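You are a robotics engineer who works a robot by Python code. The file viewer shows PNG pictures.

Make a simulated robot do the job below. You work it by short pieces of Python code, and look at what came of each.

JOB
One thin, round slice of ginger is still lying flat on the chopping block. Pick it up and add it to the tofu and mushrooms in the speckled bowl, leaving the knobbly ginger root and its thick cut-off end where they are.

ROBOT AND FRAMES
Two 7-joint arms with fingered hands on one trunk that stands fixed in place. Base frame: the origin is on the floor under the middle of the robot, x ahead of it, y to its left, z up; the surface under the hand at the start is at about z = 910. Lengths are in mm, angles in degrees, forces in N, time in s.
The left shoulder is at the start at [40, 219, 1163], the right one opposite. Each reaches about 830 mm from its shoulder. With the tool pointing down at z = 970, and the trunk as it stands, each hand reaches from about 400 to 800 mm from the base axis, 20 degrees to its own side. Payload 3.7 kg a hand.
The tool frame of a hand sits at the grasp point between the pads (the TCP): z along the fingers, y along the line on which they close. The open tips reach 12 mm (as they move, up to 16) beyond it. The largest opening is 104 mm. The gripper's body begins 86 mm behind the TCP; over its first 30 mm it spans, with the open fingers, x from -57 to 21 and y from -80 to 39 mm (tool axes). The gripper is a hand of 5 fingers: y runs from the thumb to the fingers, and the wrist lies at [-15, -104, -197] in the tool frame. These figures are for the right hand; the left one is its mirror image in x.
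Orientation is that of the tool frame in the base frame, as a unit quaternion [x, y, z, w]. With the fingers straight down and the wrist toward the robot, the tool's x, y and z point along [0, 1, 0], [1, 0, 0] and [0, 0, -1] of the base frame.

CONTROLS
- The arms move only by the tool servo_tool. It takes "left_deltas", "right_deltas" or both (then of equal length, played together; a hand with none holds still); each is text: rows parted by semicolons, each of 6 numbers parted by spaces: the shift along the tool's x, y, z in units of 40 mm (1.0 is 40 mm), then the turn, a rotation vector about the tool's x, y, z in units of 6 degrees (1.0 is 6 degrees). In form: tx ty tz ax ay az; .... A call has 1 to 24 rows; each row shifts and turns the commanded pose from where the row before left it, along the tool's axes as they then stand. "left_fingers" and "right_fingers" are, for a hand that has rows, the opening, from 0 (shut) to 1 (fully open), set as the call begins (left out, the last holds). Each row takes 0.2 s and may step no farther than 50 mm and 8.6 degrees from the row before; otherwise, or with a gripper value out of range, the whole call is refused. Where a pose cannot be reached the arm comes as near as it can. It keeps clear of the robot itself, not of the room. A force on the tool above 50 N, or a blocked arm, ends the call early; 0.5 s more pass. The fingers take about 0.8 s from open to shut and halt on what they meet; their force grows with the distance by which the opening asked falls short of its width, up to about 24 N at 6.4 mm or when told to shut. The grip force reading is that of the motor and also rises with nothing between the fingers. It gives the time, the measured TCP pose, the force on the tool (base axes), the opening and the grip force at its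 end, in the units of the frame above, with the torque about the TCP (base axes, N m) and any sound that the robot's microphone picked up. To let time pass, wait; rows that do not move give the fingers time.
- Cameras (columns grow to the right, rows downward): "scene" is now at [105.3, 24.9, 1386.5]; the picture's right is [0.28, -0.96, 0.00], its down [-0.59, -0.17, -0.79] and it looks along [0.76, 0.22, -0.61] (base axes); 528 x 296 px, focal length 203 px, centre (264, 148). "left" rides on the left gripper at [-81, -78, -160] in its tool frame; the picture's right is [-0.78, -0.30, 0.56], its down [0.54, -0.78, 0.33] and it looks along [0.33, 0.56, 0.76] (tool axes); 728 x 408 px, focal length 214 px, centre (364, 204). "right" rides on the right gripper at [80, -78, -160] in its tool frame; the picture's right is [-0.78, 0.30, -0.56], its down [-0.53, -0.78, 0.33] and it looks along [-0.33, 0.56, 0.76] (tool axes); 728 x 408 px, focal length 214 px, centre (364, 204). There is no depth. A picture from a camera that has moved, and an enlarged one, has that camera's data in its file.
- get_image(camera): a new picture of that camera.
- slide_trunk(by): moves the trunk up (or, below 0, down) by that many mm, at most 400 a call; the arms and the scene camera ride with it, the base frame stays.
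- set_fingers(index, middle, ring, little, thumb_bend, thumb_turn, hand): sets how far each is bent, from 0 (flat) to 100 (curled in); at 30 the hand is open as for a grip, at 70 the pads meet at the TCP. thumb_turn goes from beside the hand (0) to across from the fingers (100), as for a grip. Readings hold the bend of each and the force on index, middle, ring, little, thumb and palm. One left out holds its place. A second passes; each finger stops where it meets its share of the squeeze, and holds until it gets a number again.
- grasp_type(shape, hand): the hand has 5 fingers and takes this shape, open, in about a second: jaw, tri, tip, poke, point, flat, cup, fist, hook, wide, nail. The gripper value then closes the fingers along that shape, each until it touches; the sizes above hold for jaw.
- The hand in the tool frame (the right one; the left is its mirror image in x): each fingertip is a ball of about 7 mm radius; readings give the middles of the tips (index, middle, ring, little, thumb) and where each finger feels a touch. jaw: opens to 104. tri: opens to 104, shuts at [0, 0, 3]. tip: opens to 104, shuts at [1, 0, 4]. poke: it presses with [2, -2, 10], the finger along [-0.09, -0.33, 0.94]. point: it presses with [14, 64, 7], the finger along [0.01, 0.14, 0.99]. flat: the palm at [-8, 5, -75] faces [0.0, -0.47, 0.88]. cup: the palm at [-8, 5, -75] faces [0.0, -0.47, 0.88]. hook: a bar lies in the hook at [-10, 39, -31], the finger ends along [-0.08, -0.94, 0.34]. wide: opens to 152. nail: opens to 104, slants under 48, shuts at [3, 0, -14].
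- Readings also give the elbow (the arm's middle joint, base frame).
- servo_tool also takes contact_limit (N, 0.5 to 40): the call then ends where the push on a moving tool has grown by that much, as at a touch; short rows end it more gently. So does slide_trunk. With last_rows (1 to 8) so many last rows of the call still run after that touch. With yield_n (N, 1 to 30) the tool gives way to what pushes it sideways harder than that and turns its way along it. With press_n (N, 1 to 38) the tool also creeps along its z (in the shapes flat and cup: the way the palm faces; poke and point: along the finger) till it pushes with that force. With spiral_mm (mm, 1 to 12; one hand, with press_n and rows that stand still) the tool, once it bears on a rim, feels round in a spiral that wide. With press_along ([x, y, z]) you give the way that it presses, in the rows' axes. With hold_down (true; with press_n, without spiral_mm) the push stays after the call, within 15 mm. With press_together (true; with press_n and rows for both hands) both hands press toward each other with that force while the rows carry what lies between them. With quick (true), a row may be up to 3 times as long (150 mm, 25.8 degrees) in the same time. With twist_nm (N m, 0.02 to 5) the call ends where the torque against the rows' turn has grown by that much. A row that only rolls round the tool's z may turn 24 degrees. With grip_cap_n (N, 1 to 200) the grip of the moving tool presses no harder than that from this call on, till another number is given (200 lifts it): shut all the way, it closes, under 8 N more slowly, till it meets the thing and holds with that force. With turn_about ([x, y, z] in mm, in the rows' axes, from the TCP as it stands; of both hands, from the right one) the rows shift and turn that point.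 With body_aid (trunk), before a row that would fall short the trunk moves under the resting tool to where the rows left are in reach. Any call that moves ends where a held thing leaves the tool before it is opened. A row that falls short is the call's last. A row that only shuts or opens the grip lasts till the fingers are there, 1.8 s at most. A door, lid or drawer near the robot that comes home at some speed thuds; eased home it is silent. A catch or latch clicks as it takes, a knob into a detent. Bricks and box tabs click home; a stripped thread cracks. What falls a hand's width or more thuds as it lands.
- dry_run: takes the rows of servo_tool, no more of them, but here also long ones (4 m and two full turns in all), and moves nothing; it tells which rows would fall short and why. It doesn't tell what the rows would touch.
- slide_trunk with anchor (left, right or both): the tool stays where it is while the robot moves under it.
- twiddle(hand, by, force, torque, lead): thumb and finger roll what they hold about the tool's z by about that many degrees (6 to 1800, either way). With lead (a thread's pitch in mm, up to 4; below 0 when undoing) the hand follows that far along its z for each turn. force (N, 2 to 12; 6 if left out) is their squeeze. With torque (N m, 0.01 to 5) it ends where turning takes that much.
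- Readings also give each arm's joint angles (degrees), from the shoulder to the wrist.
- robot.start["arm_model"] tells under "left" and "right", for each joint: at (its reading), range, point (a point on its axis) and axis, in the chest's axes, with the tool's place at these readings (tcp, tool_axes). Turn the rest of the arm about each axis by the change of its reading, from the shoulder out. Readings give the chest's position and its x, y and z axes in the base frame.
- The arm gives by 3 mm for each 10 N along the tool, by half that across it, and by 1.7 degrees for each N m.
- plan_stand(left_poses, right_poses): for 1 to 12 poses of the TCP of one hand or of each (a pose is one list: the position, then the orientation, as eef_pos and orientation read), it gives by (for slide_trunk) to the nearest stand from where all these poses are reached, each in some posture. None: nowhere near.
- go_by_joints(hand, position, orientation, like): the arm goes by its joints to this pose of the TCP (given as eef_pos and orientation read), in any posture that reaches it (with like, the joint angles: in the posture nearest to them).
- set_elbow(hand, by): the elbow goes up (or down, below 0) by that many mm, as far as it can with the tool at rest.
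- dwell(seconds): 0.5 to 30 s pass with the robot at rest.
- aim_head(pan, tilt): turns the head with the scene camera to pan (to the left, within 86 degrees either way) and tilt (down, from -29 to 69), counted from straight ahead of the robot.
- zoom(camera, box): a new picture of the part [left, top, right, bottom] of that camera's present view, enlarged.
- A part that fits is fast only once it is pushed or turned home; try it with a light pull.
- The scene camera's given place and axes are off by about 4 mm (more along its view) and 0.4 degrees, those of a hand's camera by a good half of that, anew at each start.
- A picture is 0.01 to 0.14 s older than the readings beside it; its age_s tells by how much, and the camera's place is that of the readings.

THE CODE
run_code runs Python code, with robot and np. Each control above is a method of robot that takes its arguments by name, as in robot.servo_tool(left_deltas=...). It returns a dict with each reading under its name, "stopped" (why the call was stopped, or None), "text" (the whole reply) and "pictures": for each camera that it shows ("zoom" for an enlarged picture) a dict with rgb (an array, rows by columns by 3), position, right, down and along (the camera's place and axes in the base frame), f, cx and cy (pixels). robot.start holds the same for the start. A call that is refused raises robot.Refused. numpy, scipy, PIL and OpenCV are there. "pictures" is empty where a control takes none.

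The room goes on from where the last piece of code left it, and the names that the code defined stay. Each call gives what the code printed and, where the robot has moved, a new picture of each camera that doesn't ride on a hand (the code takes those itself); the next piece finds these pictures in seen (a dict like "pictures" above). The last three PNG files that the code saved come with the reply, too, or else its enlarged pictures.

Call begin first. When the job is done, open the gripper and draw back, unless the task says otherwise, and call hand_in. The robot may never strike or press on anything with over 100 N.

Request:
begin()

```text
The code runs in /workdir/runs/start0.
clock: 0.0
left_eef_pos: [352.4, 242.3, 1288.6]
left_orientation: [0.707, 0.708, 0.0, 0.001]
left_contact_force: [-0.1, 0.5, 0.7]
left_torque: [0.02, -0.01, 0.02]
left_opening: 103.4
left_finger_force: 0.0
left_shape: jaw
left_bend: [30.0, 30.0, 30.0, 30.0, 30.0, 97.0]
left_finger forces: [0.0, 0.1, 0.0, 0.0, 0.0, 0.0]
left_fingertips: [[-6.2, 57.9, 2.8], [11.1, 58.8, 3.6], [27.4, 60.4, -0.1], [43.7, 56.1, -18.6], [0.2, -59.5, 2.0]]
left_joint angles: [4.1, 133.3, 41.1, 109.3, 123.5, -78.6, 42.9]
left_elbow: [40.4, 441.8, 1394.5]
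right_eef_pos: [450.7, -155.6, 1258.1]
right_orientation: [0.707, 0.707, 0.0, 0.0]
right_contact_force: [-0.4, -0.1, 0.2]
right_torque: [0.01, -0.01, -0.01]
right_opening: 103.4
right_finger_force: 0.0
right_shape: jaw
right_bend: [30.0, 30.0, 30.0, 30.0, 30.0, 97.0]
right_finger forces: [0.0, 0.0, 0.0, 0.0, 0.1, 0.0]
right_fingertips: [[6.0, 57.9, 2.8], [-10.5, 58.5, 3.9], [-28.2, 59.1, 0.1], [-42.8, 57.0, -19.3], [-0.6, -58.3, 2.7]]
right_joint angles: [132.4, 40.7, -88.0, 99.4, -85.1, 94.8, -120.9]
right_elbow: [227.3, -409.8, 1335.5]
trunk travel left (down, up): [-400.0, 71.0]
chest position: [0.9, 0.3, 1162.5]
chest axes: [[1.0, 0.0, -0.0009], [0.0, 1.0, -0.0003], [0.0009, 0.0003, 1.0]]
head pan, tilt: [16.2, 37.7]
at 0 s; pictures: scene
```

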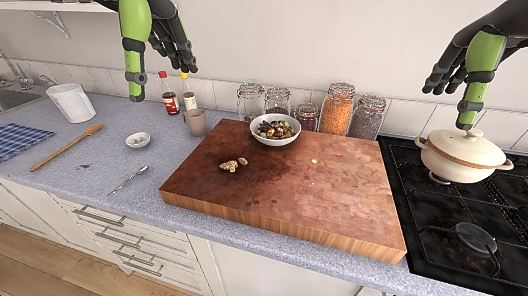

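```python
from PIL import Image
def sv(p,n):
    Image.fromarray(p['rgb']).save(n)
print(robot.start.keys())
p=robot.start['pictures']['scene']
print({k:v for k,v in p.items() if k!='rgb'})
r=robot.zoom(camera='scene',box=[200,100,360,190]); z1=r['pictures']['zoom']; sv(z1,'a.png'); print({k:v for k,v in z1.items() if k!='rgb'})
r=robot.get_image(camera='right'); pr=r['pictures']['right']; sv(pr,'b.png');print({k:v for k,v in pr.items() if k!='rgb'})
r=robot.get_image(camera='left'); pl=r['pictures']['left']; sv(pl,'c.png');print({k:v for k,v in pl.items() if k!='rgb'})
print(robot.start['arm_model'])
```

```text
dict_keys(['stopped', 'text', 'clock', 'left_eef_pos', 'left_orientation', 'left_contact_force', 'left_torque', 'left_opening', 'left_finger_force', 'left_shape', 'left_bend', 'left_finger forces', 'left_fingertips', 'left_joint angles', 'left_elbow', 'right_eef_pos', 'right_orientation', 'right_contact_force', 'right_torque', 'right_opening', 'right_finger_force', 'right_shape', 'right_bend', 'right_finger forces', 'right_fingertips', 'right_joint angles', 'right_elbow', 'trunk travel left (down, up)', 'chest position', 'chest axes', 'head pan, tilt', 'pictures', 'arm_model'])
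{'position': array([ 105.3,   24.9, 1386.5]), 'right': array([ 2.790e-01, -9.603e-01,  1.000e-04]), 'down': array([-0.5876, -0.1707, -0.7909]), 'along': array([ 0.7595,  0.2206, -0.6119]), 'f': 203.4, 'cx': 264.0, 'cy': 148.0, 'age_s': 0.047}
{'position': array([ 105.3,   24.9, 1386.5]), 'right': array([ 2.790e-01, -9.603e-01,  1.000e-04]), 'down': array([-0.5876, -0.1707, -0.7909]), 'along': array([ 0.7595,  0.2206, -0.6119]), 'f': 669.0, 'cx': 211.4, 'cy': 157.9, 'age_s': 0.047}
{'position': array([ 372.3,  -74.6, 1418.5]), 'right': array([ 0.2958, -0.7762,  0.5568]), 'down': array([-0.7766, -0.5348, -0.333 ]), 'along': array([ 0.5562, -0.3339, -0.7609]), 'f': 214.4, 'cx': 364.0, 'cy': 204.0, 'age_s': 0.031}
{'position': array([ 274.6,  160. , 1449.8]), 'right': array([-0.2953, -0.7772, -0.5557]), 'down': array([-0.7769,  0.5338, -0.3337]), 'along': array([ 0.556 ,  0.3332, -0.7615]), 'f': 214.4, 'cx': 364.0, 'cy': 204.0, 'age_s': 0.045}
{'left': {'at': [4.11, 133.3, 41.09, 109.29, 123.46, -78.58, 42.87], 'range': [[-66.0, 170.0], [-23.0, 147.0], [-147.0, 147.0], [2.0, 144.0], [-164.0, 164.0], [-115.0, 115.0], [-172.0, 172.0]], 'point': [[38.9, 150.2, 0.7], [38.9, 218.7, 0.7], [34.2, 288.0, 65.8], [37.5, 440.5, 228.4], [106.2, 388.8, 270.6], [244.2, 256.2, 325.5], [277.4, 256.3, 281.7]], 'axis': [[0.0, -1.0, -0.0003], [0.9974, 0.0, 0.0726], [0.0498, -0.7275, -0.6843], [0.6954, 0.517, -0.4991], [-0.6931, 0.666, -0.2757], [-0.5418, -0.7336, -0.4102], [-0.6033, -0.0003, 0.7975]], 'slides': [False, False, False, False, False, False, False], 'tcp': [349.0, 241.3, 128.5], 'tool_axes': [[-0.0011, 1.0, -0.0004], [1.0, 0.0011, 0.0019], [0.0019, -0.0004, -1.0]]}, 'right': {'at': [132.42, 40.69, -87.97, 99.4, -85.05, 94.75, -120.94], 'range': [[-66.0, 170.0], [-23.0, 147.0], [-147.0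, 147.0], [2.0, 144.0], [-164.0, 164.0], [-115.0, 115.0], [-172.0, 172.0]], 'point': [[38.9, -151.0, 0.6], [38.9, -219.5, 0.5], [92.1, -281.6, 49.3], [225.4, -411.2, 172.2], [271.6, -341.6, 219.1], [343.1, -171.6, 294.1], [376.3, -171.5, 250.2]], 'axis': [[0.0, -1.0, -0.0003], [0.6753, 0.0003, -0.7375], [0.5593, -0.6521, 0.5118], [-0.6919, -0.0271, 0.7215], [0.3592, 0.854, 0.3765], [-0.6836, 0.5154, -0.5168], [0.6034, 0.0008, -0.7975]], 'slides': [False, False, False, False, False, False, False], 'tcp': [448.0, -156.4, 97.1], 'tool_axes': [[0.0006, 1.0, 0.0015], [1.0, -0.0006, 0.002], [0.002, 0.0015, -1.0]]}}
at 0 s; pictures: a.png, b.png, c.png
```

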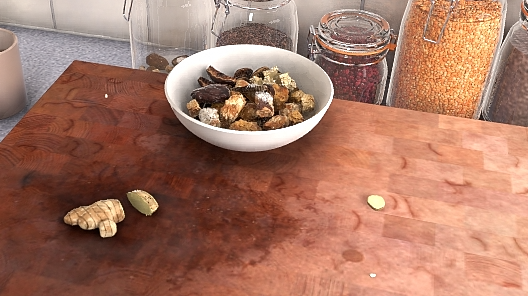

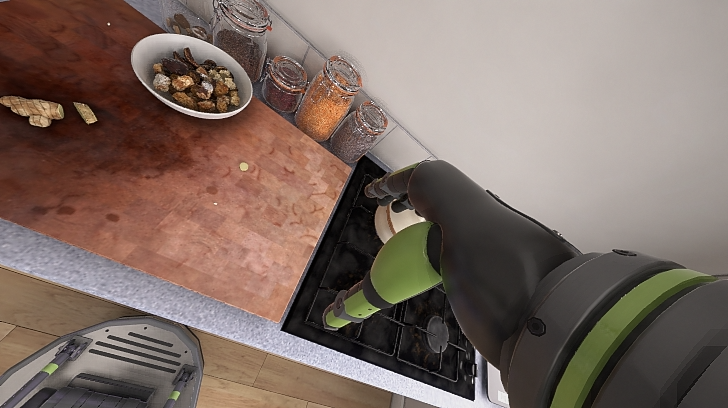

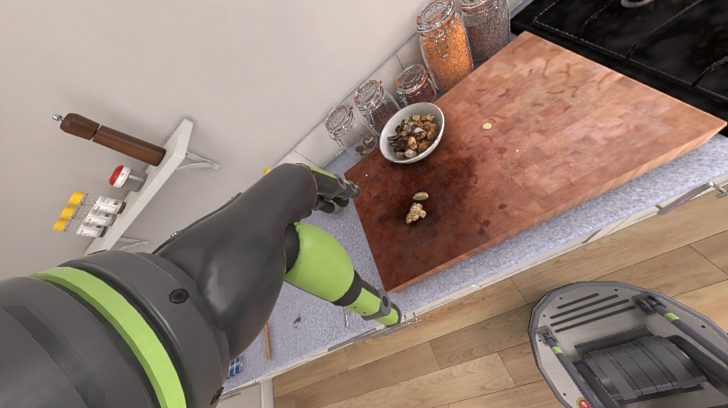

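```python
from scipy.spatial.transform import Rotation as R
def ray(p,u,v):
    d=p['along']+p['right']*(u-p['cx'])/p['f']+p['down']*(v-p['cy'])/p['f']
    return np.array(p['position'],float),d/np.linalg.norm(d)
def tri(*obs):
    A=np.zeros((3,3));b=np.zeros(3);rs=[ray(*o) for o in obs]
    for o,d in rs:
        M=np.eye(3)-np.outer(d,d);A+=M;b+=M@o
    x=np.linalg.solve(A,b)
    return x.round(1),[round(float(np.linalg.norm(np.cross(x-o,d))),1) for o,d in rs]
def onz(p,u,v,z):
    o,d=ray(p,u,v);return o+d*(z-o[2])/d[2]
def proj(p,x):
    d=np.array(x)-p['position'];z=d@p['along']
    return np.array([p['cx']+p['f']*(d@p['right'])/z,p['cy']+p['f']*(d@p['down'])/z])
print('slice',tri((z1,376,202),(pr,243.5,166.5),(pl,487,126)))
print('cut end',tri((z1,142,202),(pr,85,113),(pl,421,196)))
print('corner front right',tri((p,407,252),(pr,281,322),(pl,727,123)))
print('corner back right',tri((p,378,141),(pr,354,167),(pl,526,31)))
print('bowl',tri((z1,249,88),(pr,191,76),(pl,412,132)))
r=robot.zoom(camera='scene',box=[292,148,336,173]); z2=r['pictures']['zoom']; sv(z2,'a.png')
r=robot.zoom(camera='right',box=[203,144,283,189]); z3=r['pictures']['zoom']; sv(z3,'b.png')
r=robot.zoom(camera='left',box=[447,104,527,149]); z4=r['pictures']['zoom']; sv(z4,'c.png')
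```

```text
slice (array([604.2,   9.1, 971.3]), [3.6, 2.6, 3.9])
cut end (array([536.5, 217.4, 978.3]), [4.3, 3.2, 4.1])
corner front right (array([ 379.4, -202.4,  964.6]), [2.4, 1.5, 3.1])
corner back right (array([ 790.9, -204.2,  961.3]), [2.8, 4.3, 3.4])
bowl (array([ 665.9,  150.6, 1038.7]), [6.4, 4.2, 5.6])
at 0 s; pictures: a.png, b.png, c.png
```

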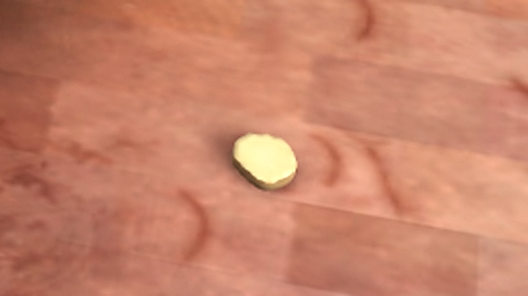

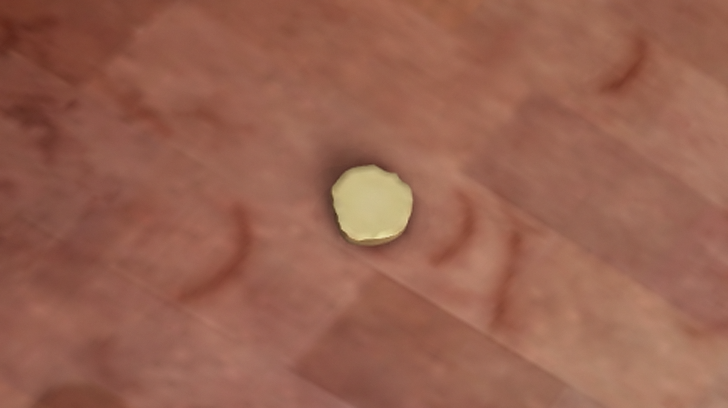

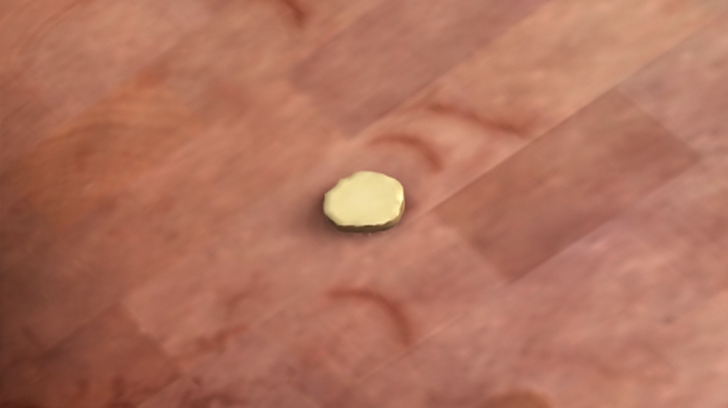

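```python
S={'last':robot.start}
def pose(h='right'):
    r=S['last'];return np.array(r[h+'_eef_pos'],float),R.from_quat(r[h+'_orientation'])
def rows_to(pos,rot=None,h='right',step=30,astep=6,frm=None):
    p0,r0=frm if frm else pose(h)
    if rot is None: rot=r0
    pos=np.array(pos,float)
    rv=(r0.inv()*rot).as_rotvec()
    n=int(max(1,np.ceil(np.linalg.norm(pos-p0)/step),np.ceil(np.degrees(np.linalg.norm(rv))/astep)))
    rows=[];rc=r0
    for i in range(n):
        d=rc.inv().apply((pos-p0)/n)/40
        a=np.degrees(rv/n)/6
        rows.append(' '.join('%.5f'%x for x in list(d)+list(a)))
        rc=rc*R.from_rotvec(rv/n)
    return rows
def show(r,h='right'):
    if h+'_eef_pos' in r: S['last']=r
    print('stopped',r.get('stopped'))
    for k in ['eef_pos','orientation','contact_force','opening','finger_force','finger forces','fingertips','bend','joint angles','elbow']:
        print(' ',k,r.get(h+'_'+k))
def go(pos,rot=None,h='right',step=30,astep=6,pad=0,**kw):
    rows=rows_to(pos,rot,h,step,astep)+['0 0 0 0 0 0']*pad
    r=robot.servo_tool(**{h+'_deltas':';'.join(rows)},**kw);show(r,h);return r
R0=R.from_matrix(np.array([[0,1,0],[1,0,0],[0,0,-1]]).T)
def down(yaw): return R.from_euler('z',yaw,degrees=True)*R0
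r=robot.grasp_type(shape='nail',hand='right');show(r);print(r['text'])
for yaw in (0,20,40):
    a=rows_to([604,9,1080],down(yaw))
    b=rows_to([604,9,965],down(yaw),frm=(np.array([604,9,1080.]),down(yaw)))
    print(yaw,robot.dry_run(right_deltas=';'.join(a+b))['text'])
```

```text
stopped None
  eef_pos [450.8, -155.4, 1258.1]
  orientation [0.707, 0.707, 0.0, 0.0]
  contact_force [-0.5, 0.8, 0.1]
  opening 103.1
  finger_force 0.1
  finger forces [0.0, 0.0, 0.1, 0.0, 0.1, 0.0]
  fingertips [[0.8, 57.6, 3.1], [-9.1, -3.9, -42.3], [-24.7, -7.9, -50.0], [-35.6, -8.9, -55.4], [-0.6, -58.3, 2.7]]
  bend [31.0, 90.0, 92.0, 92.0, 30.0, 97.0]
  joint angles [132.4, 40.6, -88.0, 99.3, -85.0, 94.8, -121.0]
  elbow [228.3, -411.0, 1337.3]
clock: 0.9
left_eef_pos: [352.5, 242.4, 1288.6]
left_orientation: [0.707, 0.708, 0.0, 0.0]
left_contact_force: [0.2, 0.4, -0.3]
left_torque: [-0.02, -0.03, 0.03]
left_opening: 103.4
left_finger_force: 0.1
left_shape: jaw
left_bend: [30.0, 30.0, 30.0, 30.0, 30.0, 97.0]
left_finger forces: [0.1, 0.1, 0.1, 0.0, 0.0, 0.0]
left_fingertips: [[-6.2, 57.9, 2.8], [11.1, 58.8, 3.6], [27.4, 60.4, -0.1], [43.7, 56.1, -18.6], [0.2, -59.5, 2.0]]
left_joint angles: [4.0, 133.3, 41.1, 109.2, 123.5, -78.6, 42.8]
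left_elbow: [40.4, 441.8, 1394.5]
right_eef_pos: [450.8, -155.4, 1258.1]
right_orientation: [0.707, 0.707, 0.0, 0.0]
right_contact_force: [-0.5, 0.8, 0.1]
right_torque: [0.01, -0.02, -0.02]
right_opening: 103.1
right_finger_force: 0.1
right_shape: nail
right_bend: [31.0, 90.0, 92.0, 92.0, 30.0, 97.0]
right_finger forces: [0.0, 0.0, 0.1, 0.0, 0.1, 0.0]
right_fingertips: [[0.8, 57.6, 3.1], [-9.1, -3.9, -42.3], [-24.7, -7.9, -50.0], [-35.6, -8.9, -55.4], [-0.6, -58.3, 2.7]]
right_joint angles: [132.4, 40.6, -88.0, 99.3, -85.0, 94.8, -121.0]
right_elbow: [228.3, -411.0, 1337.3]
trunk travel left (down, up): [-400.0, 71.0]
chest position: [0.8, 0.3, 1162.5]
chest axes: [[1.0, 0.0, -0.0009], [0.0, 1.0, -0.0003], [0.0009, 0.0003, 1.0]]
head pan, tilt: [16.2, 37.7]
0 every row is in reach
right fingertips at the last pose, as now bent (base frame): [[661.0, 9.0, 963.0], [599.0, -1.0, 1008.0], [594.0, -17.0, 1016.0], [592.0, -28.0, 1021.0], [544.0, 8.0, 964.0]]
20 every row is in reach
right fingertips at the last pose, as now bent (base frame): [[657.0, 29.0, 963.0], [602.0, -1.0, 1008.0], [604.0, -18.0, 1016.0], [606.0, -29.0, 1021.0], [547.0, -12.0, 964.0]]
40 every row is in reach
right fingertips at the last pose, as now bent (base frame): [[647.0, 47.0, 963.0], [605.0, -1.0, 1008.0], [613.0, -16.0, 1016.0], [618.0, -25.0, 1021.0], [558.0, -29.0, 964.0]]
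at 1 s; pictures: scene
```

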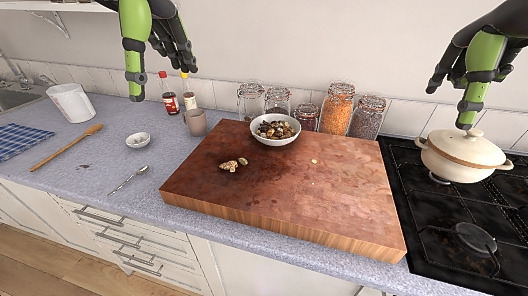

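```python
r=go([600,7,1070],down(15),right_fingers=0.30)
r=robot.get_image(camera='right'); h1=r['pictures']['right']; sv(h1,'a.png')
u,v=proj(h1,[604,9,968]);print(u,v)
r=robot.zoom(camera='right',box=[int(u-60),int(v-34),int(u+60),int(v+34)]); hz1=r['pictures']['zoom']; sv(hz1,'b.png')
```

```text
stopped None
  eef_pos [600.0, 7.1, 1069.9]
  orientation [0.609, 0.793, 0.0, 0.0]
  contact_force [-0.2, 0.3, -0.3]
  opening 31.7
  finger_force 0.0
  finger forces [0.0, 0.0, 0.0, 0.0, 0.0, 0.1]
  fingertips [[2.2, 22.7, -13.4], [-9.1, -4.0, -48.2], [-25.8, -7.0, -54.9], [-37.0, -7.7, -60.0], [1.4, -23.2, -14.7]]
  bend [70.0, 93.0, 95.0, 96.0, 50.0, 100.0]
  joint angles [106.3, 14.8, -95.5, 75.6, -102.2, 67.4, -129.4]
  elbow [341.3, -280.1, 1247.1]
316.42177363787465 255.92373379934133
at 4 s; pictures: scene, a.png, b.png
```

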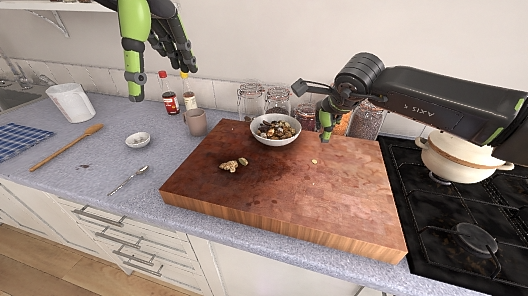

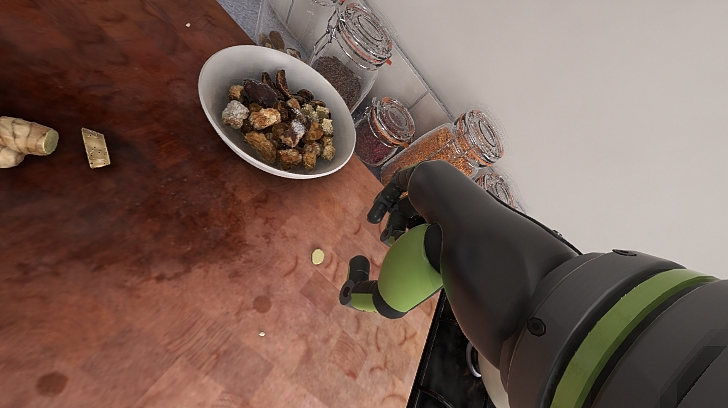

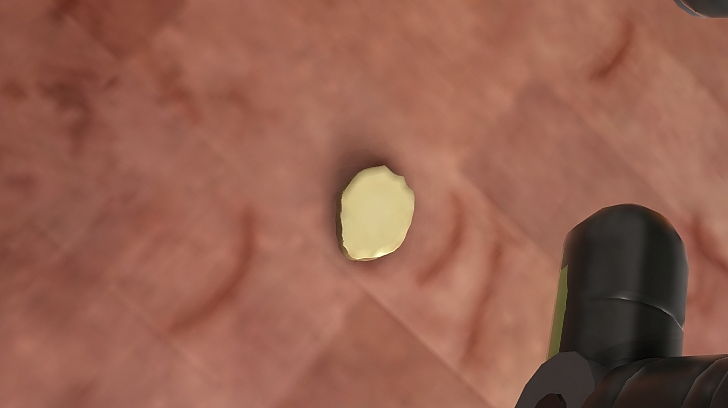

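```python
import cv2
def seg(p):
    im=p['rgb'].astype(int)
    m=((im[...,1]>0.86*im[...,0])&(im[...,1]>140)&(im[...,1]-im[...,2]>28)).astype(np.uint8)
    cs,_=cv2.findContours(m,cv2.RETR_EXTERNAL,cv2.CHAIN_APPROX_NONE)
    c=max(cs,key=cv2.contourArea);M=cv2.moments(c)
    return c[:,0,:],(M['m10']/M['m00']+.5,M['m01']/M['m00']+.5)
obs=[(q,)+seg(q)[1] for q in (z2,z3,z4,hz1)]
print([o[1:] for o in obs])
print(tri(*obs),tri(obs[1],obs[3]))
for q in (z2,z3,z4,hz1):
    c,cen=seg(q)
    P=np.array([onz(q,u+.5,v+.5,968)[:2] for u,v in c])
    print(onz(q,*cen,968).round(1),[(a,round(float(np.ptp(P@[np.cos(np.radians(a)),np.sin(np.radians(a))])),1)) for a in range(-60,120,15)])
def ortho(p,c,z,half=40,s=8):
    g=np.arange(-half*s,half*s)/s
    X=c[0]-g[:,None]+0*g[None,:];Y=c[1]-g[None,:]+0*g[:,None]
    D=np.stack([X,Y,np.full_like(X,z)],-1)-p['position']
    zz=D@p['along'];u=p['cx']+p['f']*(D@p['right'])/zz-.5;v=p['cy']+p['f']*(D@p['down'])/zz-.5
    return cv2.remap(p['rgb'],u.astype(np.float32),v.astype(np.float32),cv2.INTER_LINEAR)
Image.fromarray(np.hstack([ortho(q,(604,9),968,25,7) for q in (z2,z3,z4,hz1)])).save('a.png')
```

```text
[(265.8051508637847, 157.7594538651381), (371.9177697326243, 203.9007617754648), (364.9708522519701, 200.26071186263763), (375.83956599771574, 213.83320280633055)]
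(array([603.6,   8.5, 972.1]), [3.4, 2.4, 3.4, 0.9]) (array([600.1,   9.5, 979.7]), [0.1, 0.1])
[603.3   7.7 968. ] [(-60, 15.2), (-45, 15.7), (-30, 17.2), (-15, 18.0), (0, 18.9), (15, 18.6), (30, 18.8), (45, 17.9), (60, 17.3), (75, 16.9), (90, 15.8), (105, 15.4)]
[606.   11.8 968. ] [(-60, 15.7), (-45, 16.1), (-30, 17.8), (-15, 18.5), (0, 19.3), (15, 19.3), (30, 19.2), (45, 18.0), (60, 17.6), (75, 17.1), (90, 16.1), (105, 15.9)]
[610.5   5.8 968. ] [(-60, 15.6), (-45, 16.0), (-30, 17.4), (-15, 18.2), (0, 18.8), (15, 19.1), (30, 19.2), (45, 18.0), (60, 17.4), (75, 17.0), (90, 16.1), (105, 15.7)]
[604.7   6.9 968. ] [(-60, 16.1), (-45, 16.4), (-30, 18.0), (-15, 18.9), (0, 19.7), (15, 19.7), (30, 19.6), (45, 18.3), (60, 17.9), (75, 17.4), (90, 16.6), (105, 16.1)]
at 4 s; pictures: a.png
```

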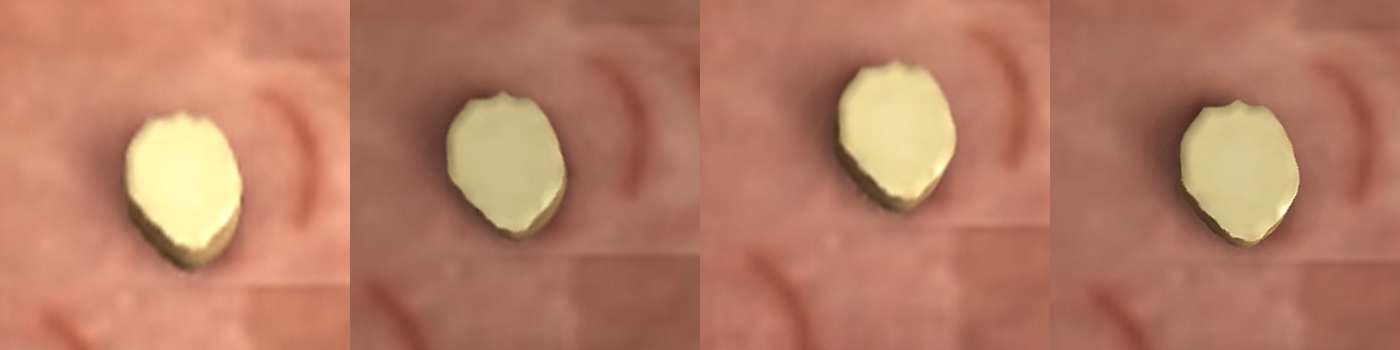

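```python
from scipy.optimize import least_squares
rim={'h1':(h1,[(198,82),(204,64),(222,49),(245,45),(280,51),(315,72),(342,103),(355,135),(351,158),(330,174),(300,179),(270,172),(235,151),(207,115)]),
'z1':(z1,[(164,87),(175,66),(205,50),(245,44),(290,51),(322,68),(334,92),(322,114),(290,129),(250,134),(205,127),(175,109)]),
'pr':(pr,[(131,57),(140,39),(165,33),(200,39),(235,60),(252,88),(245,107),(215,119),(185,114),(150,92)])}
def res(x):
    return np.concatenate([[np.linalg.norm(onz(q,u,v,x[2])[:2]-x[:2])-x[3] for u,v in pts] for q,pts in rim.values()])
s=least_squares(res,[666,150,1035,80]);print(s.x,np.abs(s.fun).max())
for yaw in (-65,-50,75,90,105):
    a=rows_to([604,9,1070],down(yaw),astep=9)
    b=rows_to([604,9,955],down(yaw),frm=(np.array([604,9,1070.]),down(yaw)))
    print(yaw,robot.dry_run(right_deltas=';'.join(a+b))['text'])
r=robot.zoom(camera='right',box=[140,30,420,190]); sv(r['pictures']['zoom'],'a.png')
```

```text
[ 692.23114266  157.62806151 1019.96758038   89.81364492] 5.578464123064265
-65 every row is in reach
right fingertips at the last pose, as now bent (base frame): [[614.0, -11.0, 970.0], [593.0, 8.0, 1003.0], [577.0, 4.0, 1011.0], [566.0, 0.0, 1017.0], [595.0, 30.0, 971.0]]
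-50 every row is in reach
right fingertips at the last pose, as now bent (base frame): [[619.0, -8.0, 970.0], [593.0, 6.0, 1003.0], [579.0, -2.0, 1011.0], [569.0, -9.0, 1017.0], [589.0, 27.0, 971.0]]
75 right hand would fall short: row 4, 5, 6, 7 (row 4: joint 7 at its end (1 is at the shoulder); short by 0.0 mm and 4.0 degrees; another posture of the arm reaches the last pose; with body_aid the robot looks for a place from which the rows are in reach)
right fingertips at the last pose, as now bent (base frame): [[607.0, 31.0, 970.0], [610.0, 2.0, 1003.0], [625.0, -5.0, 1011.0], [636.0, -9.0, 1017.0], [595.0, -13.0, 971.0]]
90 right hand would fall short: row 4, 5, 6, 7, 8, 9 (row 4: joint 7 at its end (1 is at the shoulder); short by 2.0 mm and 3.0 degrees; another posture of the arm reaches the last pose; with body_aid the robot looks for a place from which the rows are in reach)
right fingertips at the last pose, as now bent (base frame): [[601.0, 31.0, 970.0], [612.0, 4.0, 1003.0], [628.0, 1.0, 1011.0], [640.0, 0.0, 1017.0], [601.0, -15.0, 971.0]]
105 right hand would fall short: row 5, 6, 7, 8, 9, 10, 11 (row 5: joint 7 at its end (1 is at the shoulder); short by 1.0 mm and 8.0 degrees; no clear posture reaches the last pose from here; it does with the tool turned by [4.0, -14.0, 0.0] degrees about the base axes; with body_aid the robot looks for a place from which the rows are in reach)
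right fingertips at the last pose, as now bent (base frame): [[595.0, 30.0, 970.0], [612.0, 7.0, 1003.0], [629.0, 8.0, 1011.0], [640.0, 10.0, 1017.0], [607.0, -14.0, 971.0]]
at 4 s; pictures: scene, a.png
```

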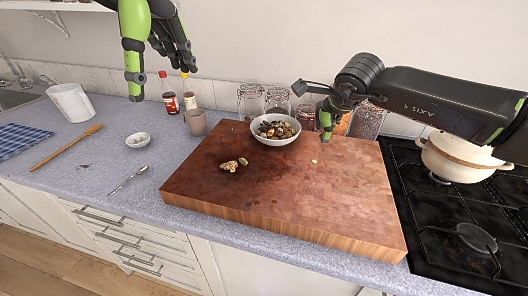

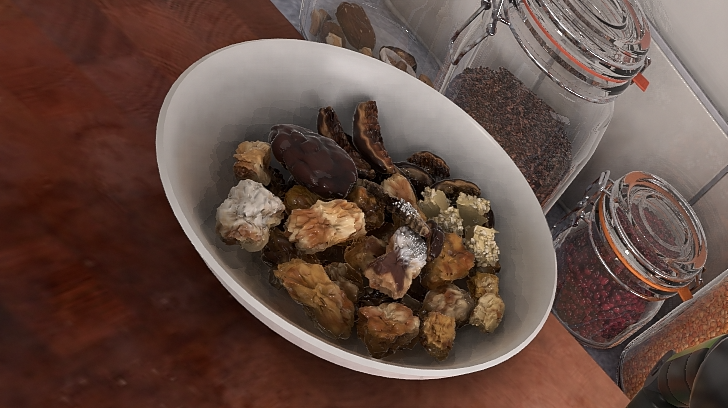

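```python
r=go([602,7,1070],down(-58),right_fingers=0.26)
r=robot.get_image(camera='right'); h2=r['pictures']['right']
u,v=proj(h2,[604,9,968])
hz2=robot.zoom(camera='right',box=[int(u-60),int(v-34),int(u+60),int(v+34)])['pictures']['zoom']
r=go([602,7,1005],down(-58),step=20)
r=robot.get_image(camera='right'); h3=r['pictures']['right']; sv(h3,'a.png')
u,v=proj(h3,[604,9,975]);print(u,v)
hz3=robot.zoom(camera='right',box=[int(u-80),int(v-45),int(u+80),int(v+45)])['pictures']['zoom']; sv(hz3,'b.png')
obs=[(q,)+seg(q)[1] for q in (z3,hz1,hz2,hz3)]
print([o[1:] for o in obs]);print(tri(*obs),tri(*obs[1:]))
```

```text
stopped None
  eef_pos [602.0, 6.5, 1069.7]
  orientation [0.961, 0.275, 0.001, 0.001]
  contact_force [0.1, -0.2, 0.8]
  opening 28.1
  finger_force 0.1
  finger forces [0.0, 0.0, 0.1, 0.0, 0.0, 0.0]
  fingertips [[2.4, 21.1, -14.6], [-9.1, -4.0, -48.2], [-25.8, -7.0, -54.9], [-36.0, -7.9, -62.2], [1.6, -20.8, -14.2]]
  bend [71.0, 93.0, 95.0, 96.0, 50.0, 100.0]
  joint angles [105.4, -12.5, -98.5, 39.6, -107.3, 104.9, -76.4]
  elbow [332.0, -131.4, 1242.1]
stopped None
  eef_pos [599.9, 7.8, 1006.8]
  orientation [0.961, 0.275, 0.001, 0.001]
  contact_force [-0.2, -0.5, -0.4]
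  opening 28.1
  finger_force 0.1
  finger forces [0.0, 0.1, 0.0, 0.0, 0.1, 0.0]
  fingertips [[2.4, 21.1, -14.6], [-9.1, -4.0, -48.2], [-25.8, -7.0, -54.9], [-36.0, -7.9, -62.2], [1.6, -20.8, -14.2]]
  bend [71.0, 93.0, 95.0, 96.0, 50.0, 100.0]
  joint angles [99.7, -10.4, -100.9, 45.5, -108.9, 101.5, -70.1]
  elbow [344.3, -141.4, 1212.4]
341.22218968612265 249.13514495130516
Traceback (most recent call last):
  File "code7", line 9, in <module>
    obs=[(q,)+seg(q)[1] for q in (z3,hz1,hz2,hz3)]
              ~~~^^^
  File "code5", line 6, in seg
    c=max(cs,key=cv2.contourArea);M=cv2.moments(c)
ValueError: max() iterable argument is empty
at 8 s; pictures: scene, a.png, b.png
```

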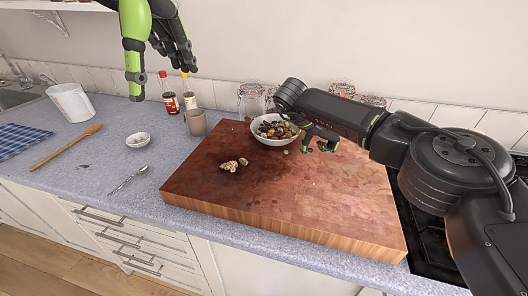

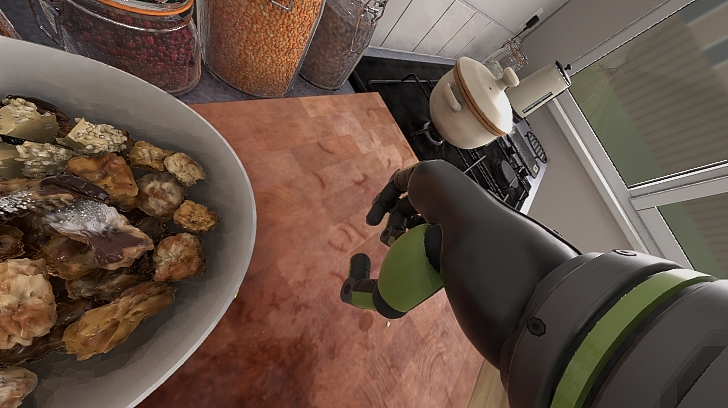

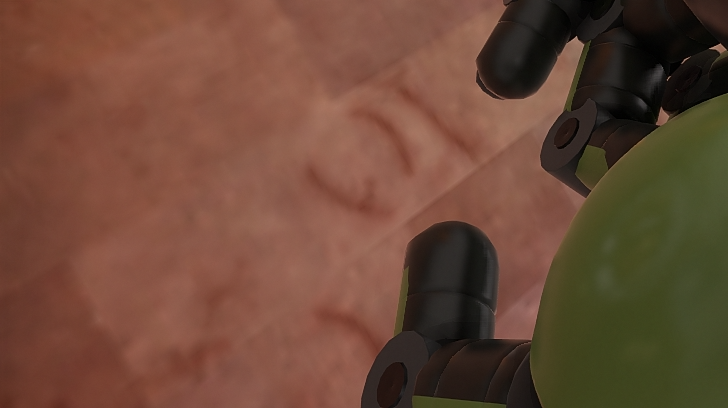

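```python
sv(h2,'a.png')
z5=robot.zoom(camera='scene',box=[250,125,338,175])['pictures']['zoom']; sv(z5,'b.png')
z6=robot.zoom(camera='left',box=[400,90,540,169])['pictures']['zoom']; sv(z6,'c.png')
print(S['last']['text'])
```

```text
clock: 8.5
left_eef_pos: [352.5, 242.5, 1288.5]
left_orientation: [0.707, 0.708, 0.0, 0.0]
left_contact_force: [0.1, -0.2, 0.7]
left_torque: [0.01, -0.04, 0.0]
left_opening: 103.4
left_finger_force: 0.1
left_shape: jaw
left_bend: [30.0, 30.0, 30.0, 30.0, 30.0, 97.0]
left_finger forces: [0.1, 0.1, 0.0, 0.0, 0.0, 0.0]
left_fingertips: [[-6.2, 57.9, 2.8], [11.1, 58.8, 3.6], [27.4, 60.4, -0.1], [43.7, 56.1, -18.6], [0.2, -59.5, 2.0]]
left_joint angles: [4.2, 133.4, 41.2, 109.3, 123.6, -78.6, 43.0]
left_elbow: [36.4, 439.3, 1390.3]
right_eef_pos: [599.9, 7.8, 1006.8]
right_orientation: [0.961, 0.275, 0.001, 0.001]
right_contact_force: [-0.2, -0.5, -0.4]
right_torque: [0.01, 0.02, -0.01]
right_opening: 28.1
right_finger_force: 0.1
right_shape: nail
right_bend: [71.0, 93.0, 95.0, 96.0, 50.0, 100.0]
right_finger forces: [0.0, 0.1, 0.0, 0.0, 0.1, 0.0]
right_fingertips: [[2.4, 21.1, -14.6], [-9.1, -4.0, -48.2], [-25.8, -7.0, -54.9], [-36.0, -7.9, -62.2], [1.6, -20.8, -14.2]]
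right_joint angles: [99.7, -10.4, -100.9, 45.5, -108.9, 101.5, -70.1]
right_elbow: [344.3, -141.4, 1212.4]
right joints allow a turn about the tool's z of: [10.0, -100.0]
trunk travel left (down, up): [-400.0, 71.0]
chest position: [1.3, 1.5, 1162.2]
chest axes: [[1.0, 0.0, -0.0018], [0.0, 1.0, -0.0018], [0.0018, 0.0018, 1.0]]
head pan, tilt: [16.2, 37.7]
at 8 s; pictures: a.png, b.png, c.png
```

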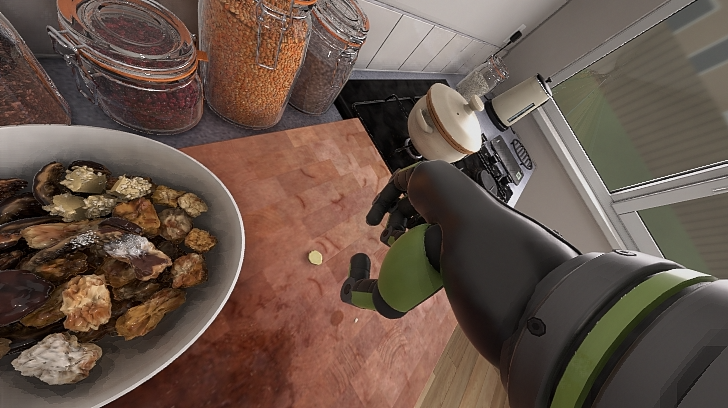

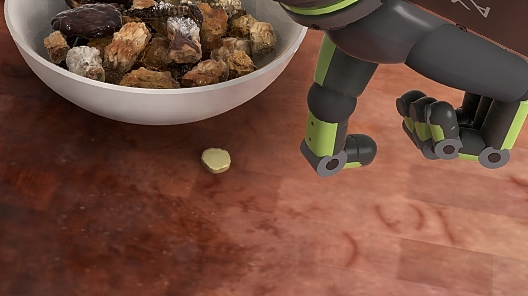

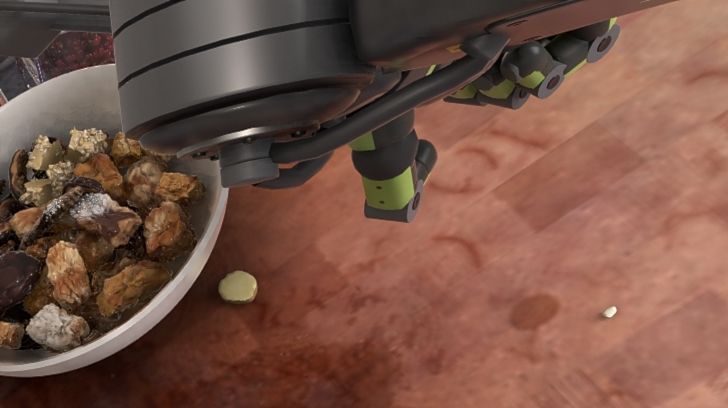

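```python
print(tri((z5,216,158),(z6,238,286)), onz(z5,216,158,970), onz(z6,238,286,970), onz(h3,236,297,970))
obs=[(q,)+seg(q)[1] for q in (z3,hz1,hz2)]
print(tri(*obs),tri(*obs[1:]))
r=go([590,0,1090],down(-58),step=25)
r=go([580,20,1090],down(10),step=25)
r=robot.get_image(camera='right'); h4=r['pictures']['right']; sv(h4,'a.png')
z7=robot.zoom(camera='scene',box=[250,125,338,175])['pictures']['zoom']; sv(z7,'b.png')
```

```text
(array([635.7, 102.4, 961.5]), [1.8, 1.8]) [623.37768391 102.09478263 970.        ] [630.85018633 101.99159287 970.        ] [618.93951018 101.81409646 970.        ]
(array([604. ,   9.2, 972.6]), [1.7, 1.7, 1.5]) (array([605. ,   6.7, 967.4]), [0.0, 0.0])
stopped None
  eef_pos [592.3, -0.4, 1091.6]
  orientation [0.961, 0.275, -0.001, -0.003]
  contact_force [-1.4, 0.7, 0.6]
  opening 28.1
  finger_force 0.2
  finger forces [0.1, 0.1, 0.0, 0.0, 0.0, 0.0]
  fingertips [[2.4, 21.1, -14.6], [-9.1, -4.0, -48.2], [-25.8, -7.0, -54.9], [-36.0, -7.9, -62.2], [1.6, -20.8, -14.2]]
  bend [71.0, 93.0, 95.0, 96.0, 50.0, 100.0]
  joint angles [108.0, -9.8, -97.7, 44.1, -105.4, 107.1, -75.6]
  elbow [336.0, -146.2, 1256.4]
stopped None
  eef_pos [578.2, 19.6, 1088.1]
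  orientation [0.639, 0.769, -0.003, 0.001]
  contact_force [0.3, 0.1, -0.1]
  opening 28.1
  finger_force 0.0
  finger forces [0.1, 0.1, 0.0, 0.0, 0.0, 0.0]
  fingertips [[2.4, 21.1, -14.6], [-9.1, -4.0, -48.2], [-25.8, -7.0, -54.9], [-36.0, -7.9, -62.2], [1.6, -20.8, -14.2]]
  bend [71.0, 93.0, 95.0, 96.0, 50.0, 100.0]
  joint angles [105.1, 13.2, -89.4, 78.7, -107.2, 76.3, -122.3]
  elbow [342.9, -273.6, 1248.5]
at 12 s; pictures: scene, a.png, b.png
```

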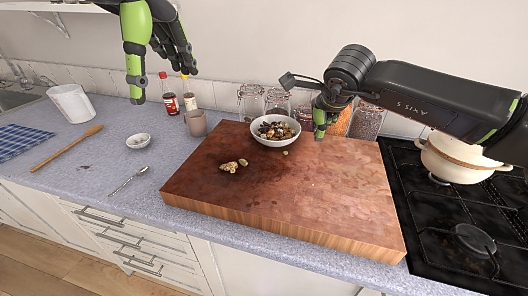

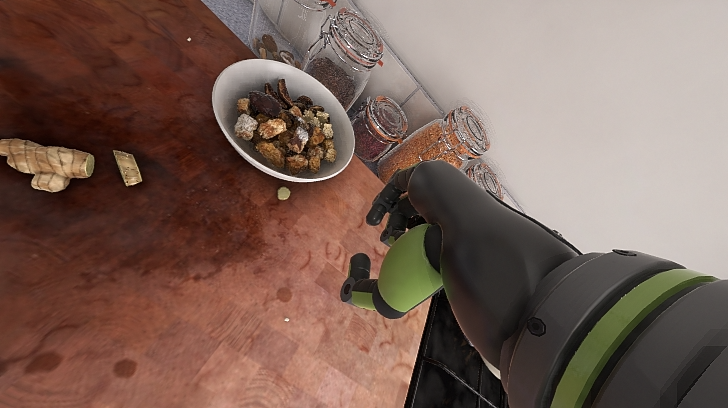

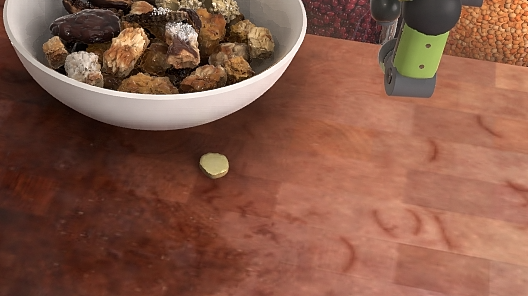

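```python
hz4=robot.zoom(camera='right',box=[234,165,334,221])['pictures']['zoom']; sv(hz4,'a.png')
hb4=robot.zoom(camera='right',box=[150,50,420,202])['pictures']['zoom']; sv(hb4,'b.png')
def seg(p,th=90):
    im=p['rgb'].astype(int)
    m=((im[...,1]>0.88*im[...,0])&(im[...,1]>th)&(im[...,1]-im[...,2]>22)).astype(np.uint8)
    cs,_=cv2.findContours(m,cv2.RETR_EXTERNAL,cv2.CHAIN_APPROX_NONE)
    c=max(cs,key=cv2.contourArea);M=cv2.moments(c)
    return c[:,0,:],(M['m10']/M['m00']+.5,M['m01']/M['m00']+.5)
c,cen=seg(hz4);P=np.array([onz(hz4,u+.5,v+.5,968)[:2] for u,v in c])
print(cen,onz(hz4,*cen,968).round(1),[(a,round(float(np.ptp(P@[np.cos(np.radians(a)),np.sin(np.radians(a))])),1)) for a in range(-90,90,15)])
print(tri((hz4,*cen),(z7,214,163),(z6,238,286)))
Image.fromarray(np.hstack([ortho(q,(624,102),968,25,7) for q in (z7,z6,hz4)])).save('c.png')
```

```text
(362.95329209014585, 208.31107674178816) [627.9 105.  968. ] [(-90, 15.5), (-75, 15.2), (-60, 15.5), (-45, 16.1), (-30, 17.5), (-15, 18.3), (0, 18.6), (15, 18.7), (30, 18.4), (45, 17.2), (60, 16.6), (75, 16.2)]
(array([629.6, 103.3, 967.1]), [2.1, 1.7, 3.1])
at 12 s; pictures: a.png, b.png, c.png
```

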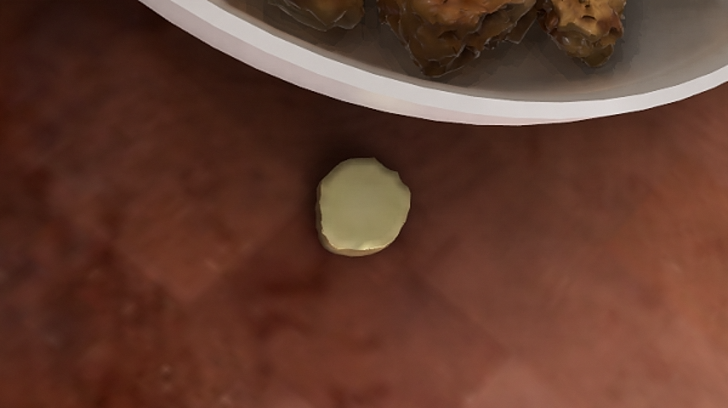

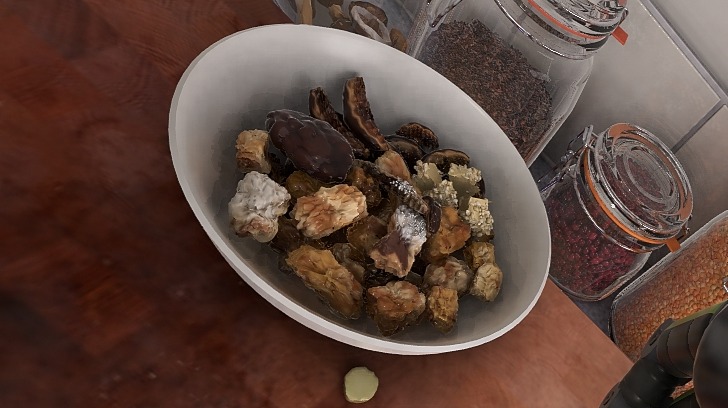

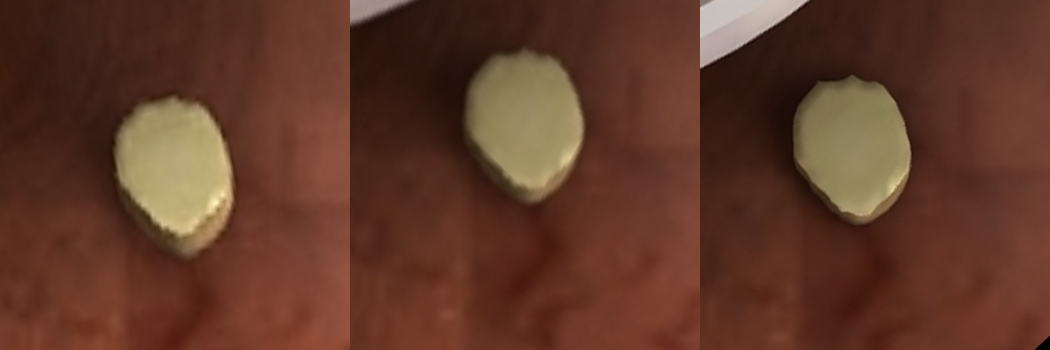

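```python
rim={'h1':rim['h1'],'pr':rim['pr'],
'hb4':(hb4,[(168,130),(176,88),(200,53),(240,30),(285,24),(340,32),(400,53),(450,82),(497,123),(530,172),(549,225),(549,265),(530,310),(490,338),(440,347),(380,340),(320,320),(270,288),(225,245),(185,188)]),
'h2':(h2,[(0,126),(70,125),(140,135),(195,158),(230,192),(245,235),(237,280),(210,325),(165,368),(110,403)]),
'h3':(h3,[(0,36),(80,55),(160,88),(215,128),(247,175),(256,222),(243,280),(205,340),(160,386)])}
s=least_squares(res,[690,157,1020,88]);print(s.x,np.abs(s.fun).max(),s.fun.round(1))
r=robot.dwell(seconds=1);show(r)
q=robot.get_image(camera='scene')['pictures']['scene']
pp,rr=pose();u,v=proj(q,pp+[0,0,45])
za=robot.zoom(camera='scene',box=[int(u-62),int(v-35),int(u+62),int(v+35)])['pictures']['zoom']; sv(za,'a.png')
q=robot.get_image(camera='left')['pictures']['left'];u,v=proj(q,pp+[0,0,45])
zb=robot.zoom(camera='left',box=[int(u-80),int(v-45),int(u+80),int(v+45)])['pictures']['zoom']; sv(zb,'b.png')
hz4=robot.zoom(camera='right',box=[234,165,334,221])['pictures']['zoom']
c,cen=seg(hz4);print(onz(hz4,*cen,968))
```

```text
[ 694.6728335   158.3161251  1020.56223355   90.09403821] 6.29925712049716 [ 0.1  0.   0.4 -0.   0.6 -3.  -5.5 -0.5  1.8  0.7  2.5  2.5  1.4 -0.7
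  1.2  3.4  2.4  1.9 -1.6 -3.9 -3.9  4.5  6.3  1.9 -0.4 -0.4 -0.1  0.2
 -0.4 -1.8 -1.7 -0.8  0.5 -0.6 -0.5 -1.1 -1.2 -2.3 -3.6 -4.2 -3.3 -3.5
 -3.4 -1.8  0.7  0.3  1.4  2.   1.1  0.8  0.2  0.2  0.2  0.1  2.9  3.3
  3.   2.1  0.7 -0.1 -0.4 -0.5 -0.5]
stopped None
  eef_pos [578.4, 19.6, 1088.2]
  orientation [0.641, 0.768, -0.004, 0.001]
  contact_force [0.0, -0.4, 0.2]
  opening 28.1
  finger_force 0.0
  finger forces [0.0, 0.0, 0.1, 0.0, 0.0, 0.1]
  fingertips [[2.4, 21.1, -14.6], [-9.1, -4.0, -48.2], [-25.8, -7.0, -54.9], [-36.0, -7.9, -62.2], [1.6, -20.8, -14.2]]
  bend [71.0, 93.0, 95.0, 96.0, 50.0, 100.0]
  joint angles [105.1, 13.3, -89.4, 78.7, -107.2, 76.3, -122.1]
  elbow [342.3, -271.3, 1250.1]
[628.09086202 104.82187123 968.        ]
at 13 s; pictures: scene, a.png, b.png
```

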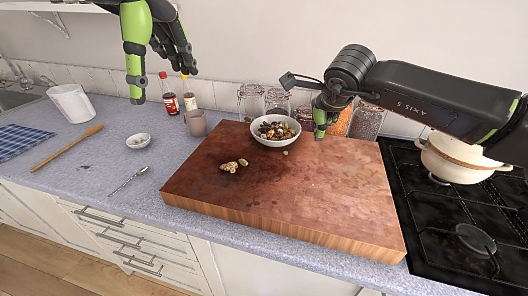

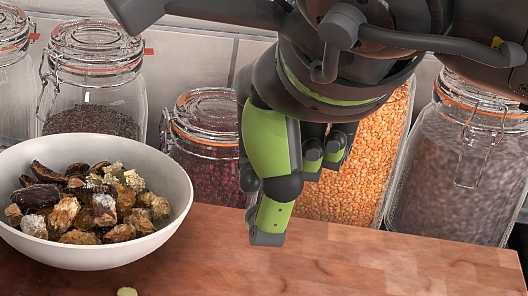

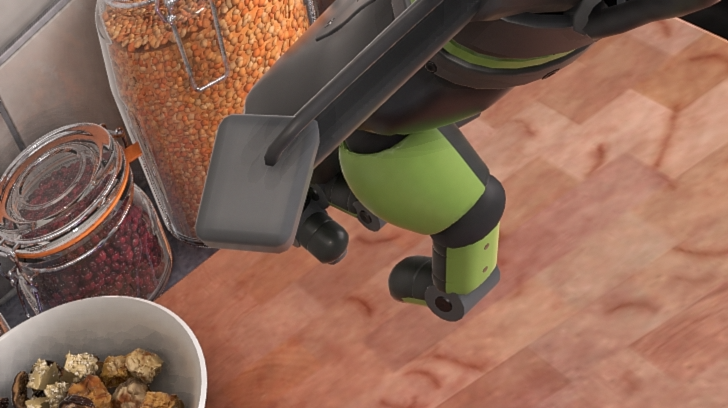

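```python
r=go([560,0,1100],down(-40),step=25)
r=robot.grasp_type(shape='point',hand='right');show(r)
def sidepic(n,off=[0,0,45],w=70):
    q=robot.get_image(camera='scene')['pictures']['scene']
    pp,rr=pose();u,v=proj(q,pp+off)
    za=robot.zoom(camera='scene',box=[int(u-w),int(v-w*.56),int(u+w),int(v+w*.56)])['pictures']['zoom']; sv(za,n);return za
za=sidepic('a.png')
q=robot.get_image(camera='right')['pictures']['right'];sv(q,'b.png')
```

```text
stopped None
  eef_pos [559.9, -0.2, 1101.3]
  orientation [0.906, 0.423, 0.001, 0.0]
  contact_force [-0.1, -1.2, -0.2]
  opening 28.1
  finger_force 0.1
  finger forces [0.0, 0.0, 0.0, 0.0, 0.0, 0.0]
  fingertips [[2.4, 21.1, -14.6], [-9.1, -4.0, -48.2], [-25.8, -7.0, -54.9], [-36.0, -7.9, -62.2], [1.6, -20.8, -14.2]]
  bend [71.0, 93.0, 95.0, 96.0, 50.0, 100.0]
  joint angles [109.8, 1.9, -93.9, 69.6, -106.6, 103.4, -78.0]
  elbow [337.8, -210.6, 1273.0]
stopped None
  eef_pos [559.9, -0.4, 1101.2]
  orientation [0.906, 0.424, 0.0, -0.001]
  contact_force [0.4, 0.5, -1.1]
  opening 0.0
  finger_force 0.2
  finger forces [0.1, 0.0, 0.1, 0.0, 0.1, 0.0]
  fingertips [[13.9, 67.2, -3.1], [-9.3, -8.2, -51.2], [-24.6, -9.8, -58.4], [-37.1, -10.6, -60.3], [16.6, 39.1, -25.0]]
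  bend [25.0, 96.0, 97.0, 96.0, 93.0, 54.0]
  joint angles [109.8, 1.9, -93.9, 69.6, -106.6, 103.4, -78.1]
  elbow [337.8, -210.6, 1273.0]
at 17 s; pictures: scene, a.png, b.png
```

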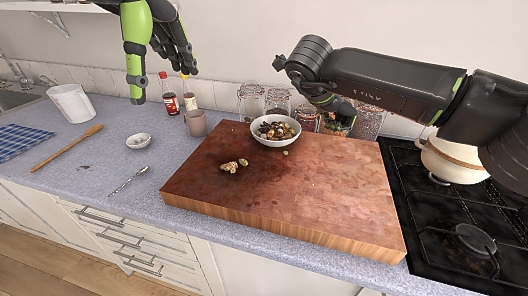

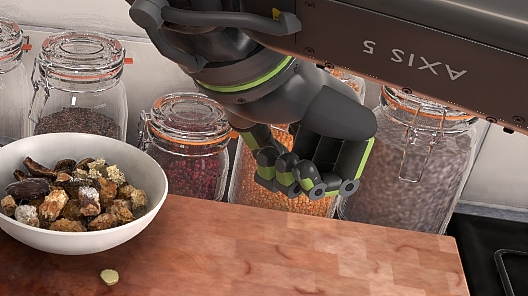

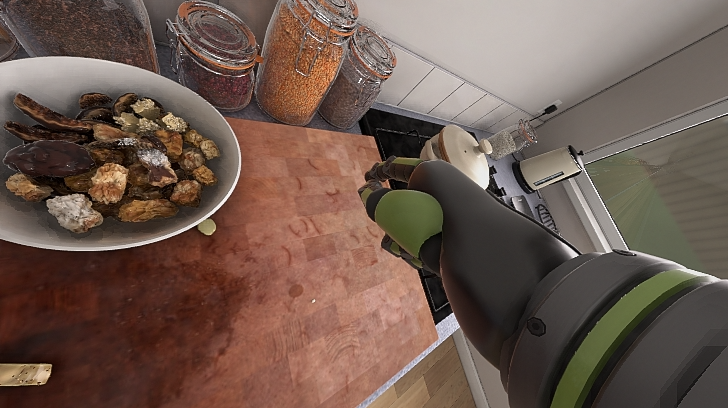

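```python
r=robot.set_fingers(index=8,middle=100,ring=100,little=100,thumb_bend=85,thumb_turn=100,hand='right');show(r)
za=sidepic('a.png',off=[20,-20,45],w=80)
q=robot.get_image(camera='right')['pictures']['right'];sv(q,'b.png')
q=robot.get_image(camera='left')['pictures']['left'];pp,rr=pose();u,v=proj(q,pp+[20,-20,45])
zb=robot.zoom(camera='left',box=[int(u-110),int(v-62),int(u+110),int(v+62)])['pictures']['zoom']; sv(zb,'c.png')
```

```text
stopped None
  eef_pos [559.9, -0.4, 1101.1]
  orientation [0.906, 0.424, 0.0, -0.001]
  contact_force [0.1, -0.3, -0.3]
  opening 52.6
  finger_force 0.0
  finger forces [0.0, 0.0, 0.1, 0.1, 0.1, 0.0]
  fingertips [[10.1, 88.3, -15.2], [-10.0, -6.6, -57.4], [-23.9, -10.3, -62.7], [-36.9, -10.3, -67.1], [7.3, 20.1, -13.6]]
  bend [8.0, 100.0, 100.0, 100.0, 90.0, 96.0]
  joint angles [109.8, 1.9, -93.9, 69.6, -106.6, 103.4, -78.1]
  elbow [337.8, -210.6, 1273.0]
Traceback (most recent call last):
  File "code13", line 5, in <module>
    zb=robot.zoom(camera='left',box=[int(u-110),int(v-62),int(u+110),int(v+62)])['pictures']['zoom']; sv(zb,'c.png')
       ~~~~~~~~~~^^^^^^^^^^^^^^^^^^^^^^^^^^^^^^^^^^^^^^^^^^^^^^^^^^^^^^^^^^^^^^^
Refused: -4 is not a number from 0 to 408
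at 18 s; pictures: scene, a.png, b.png
```

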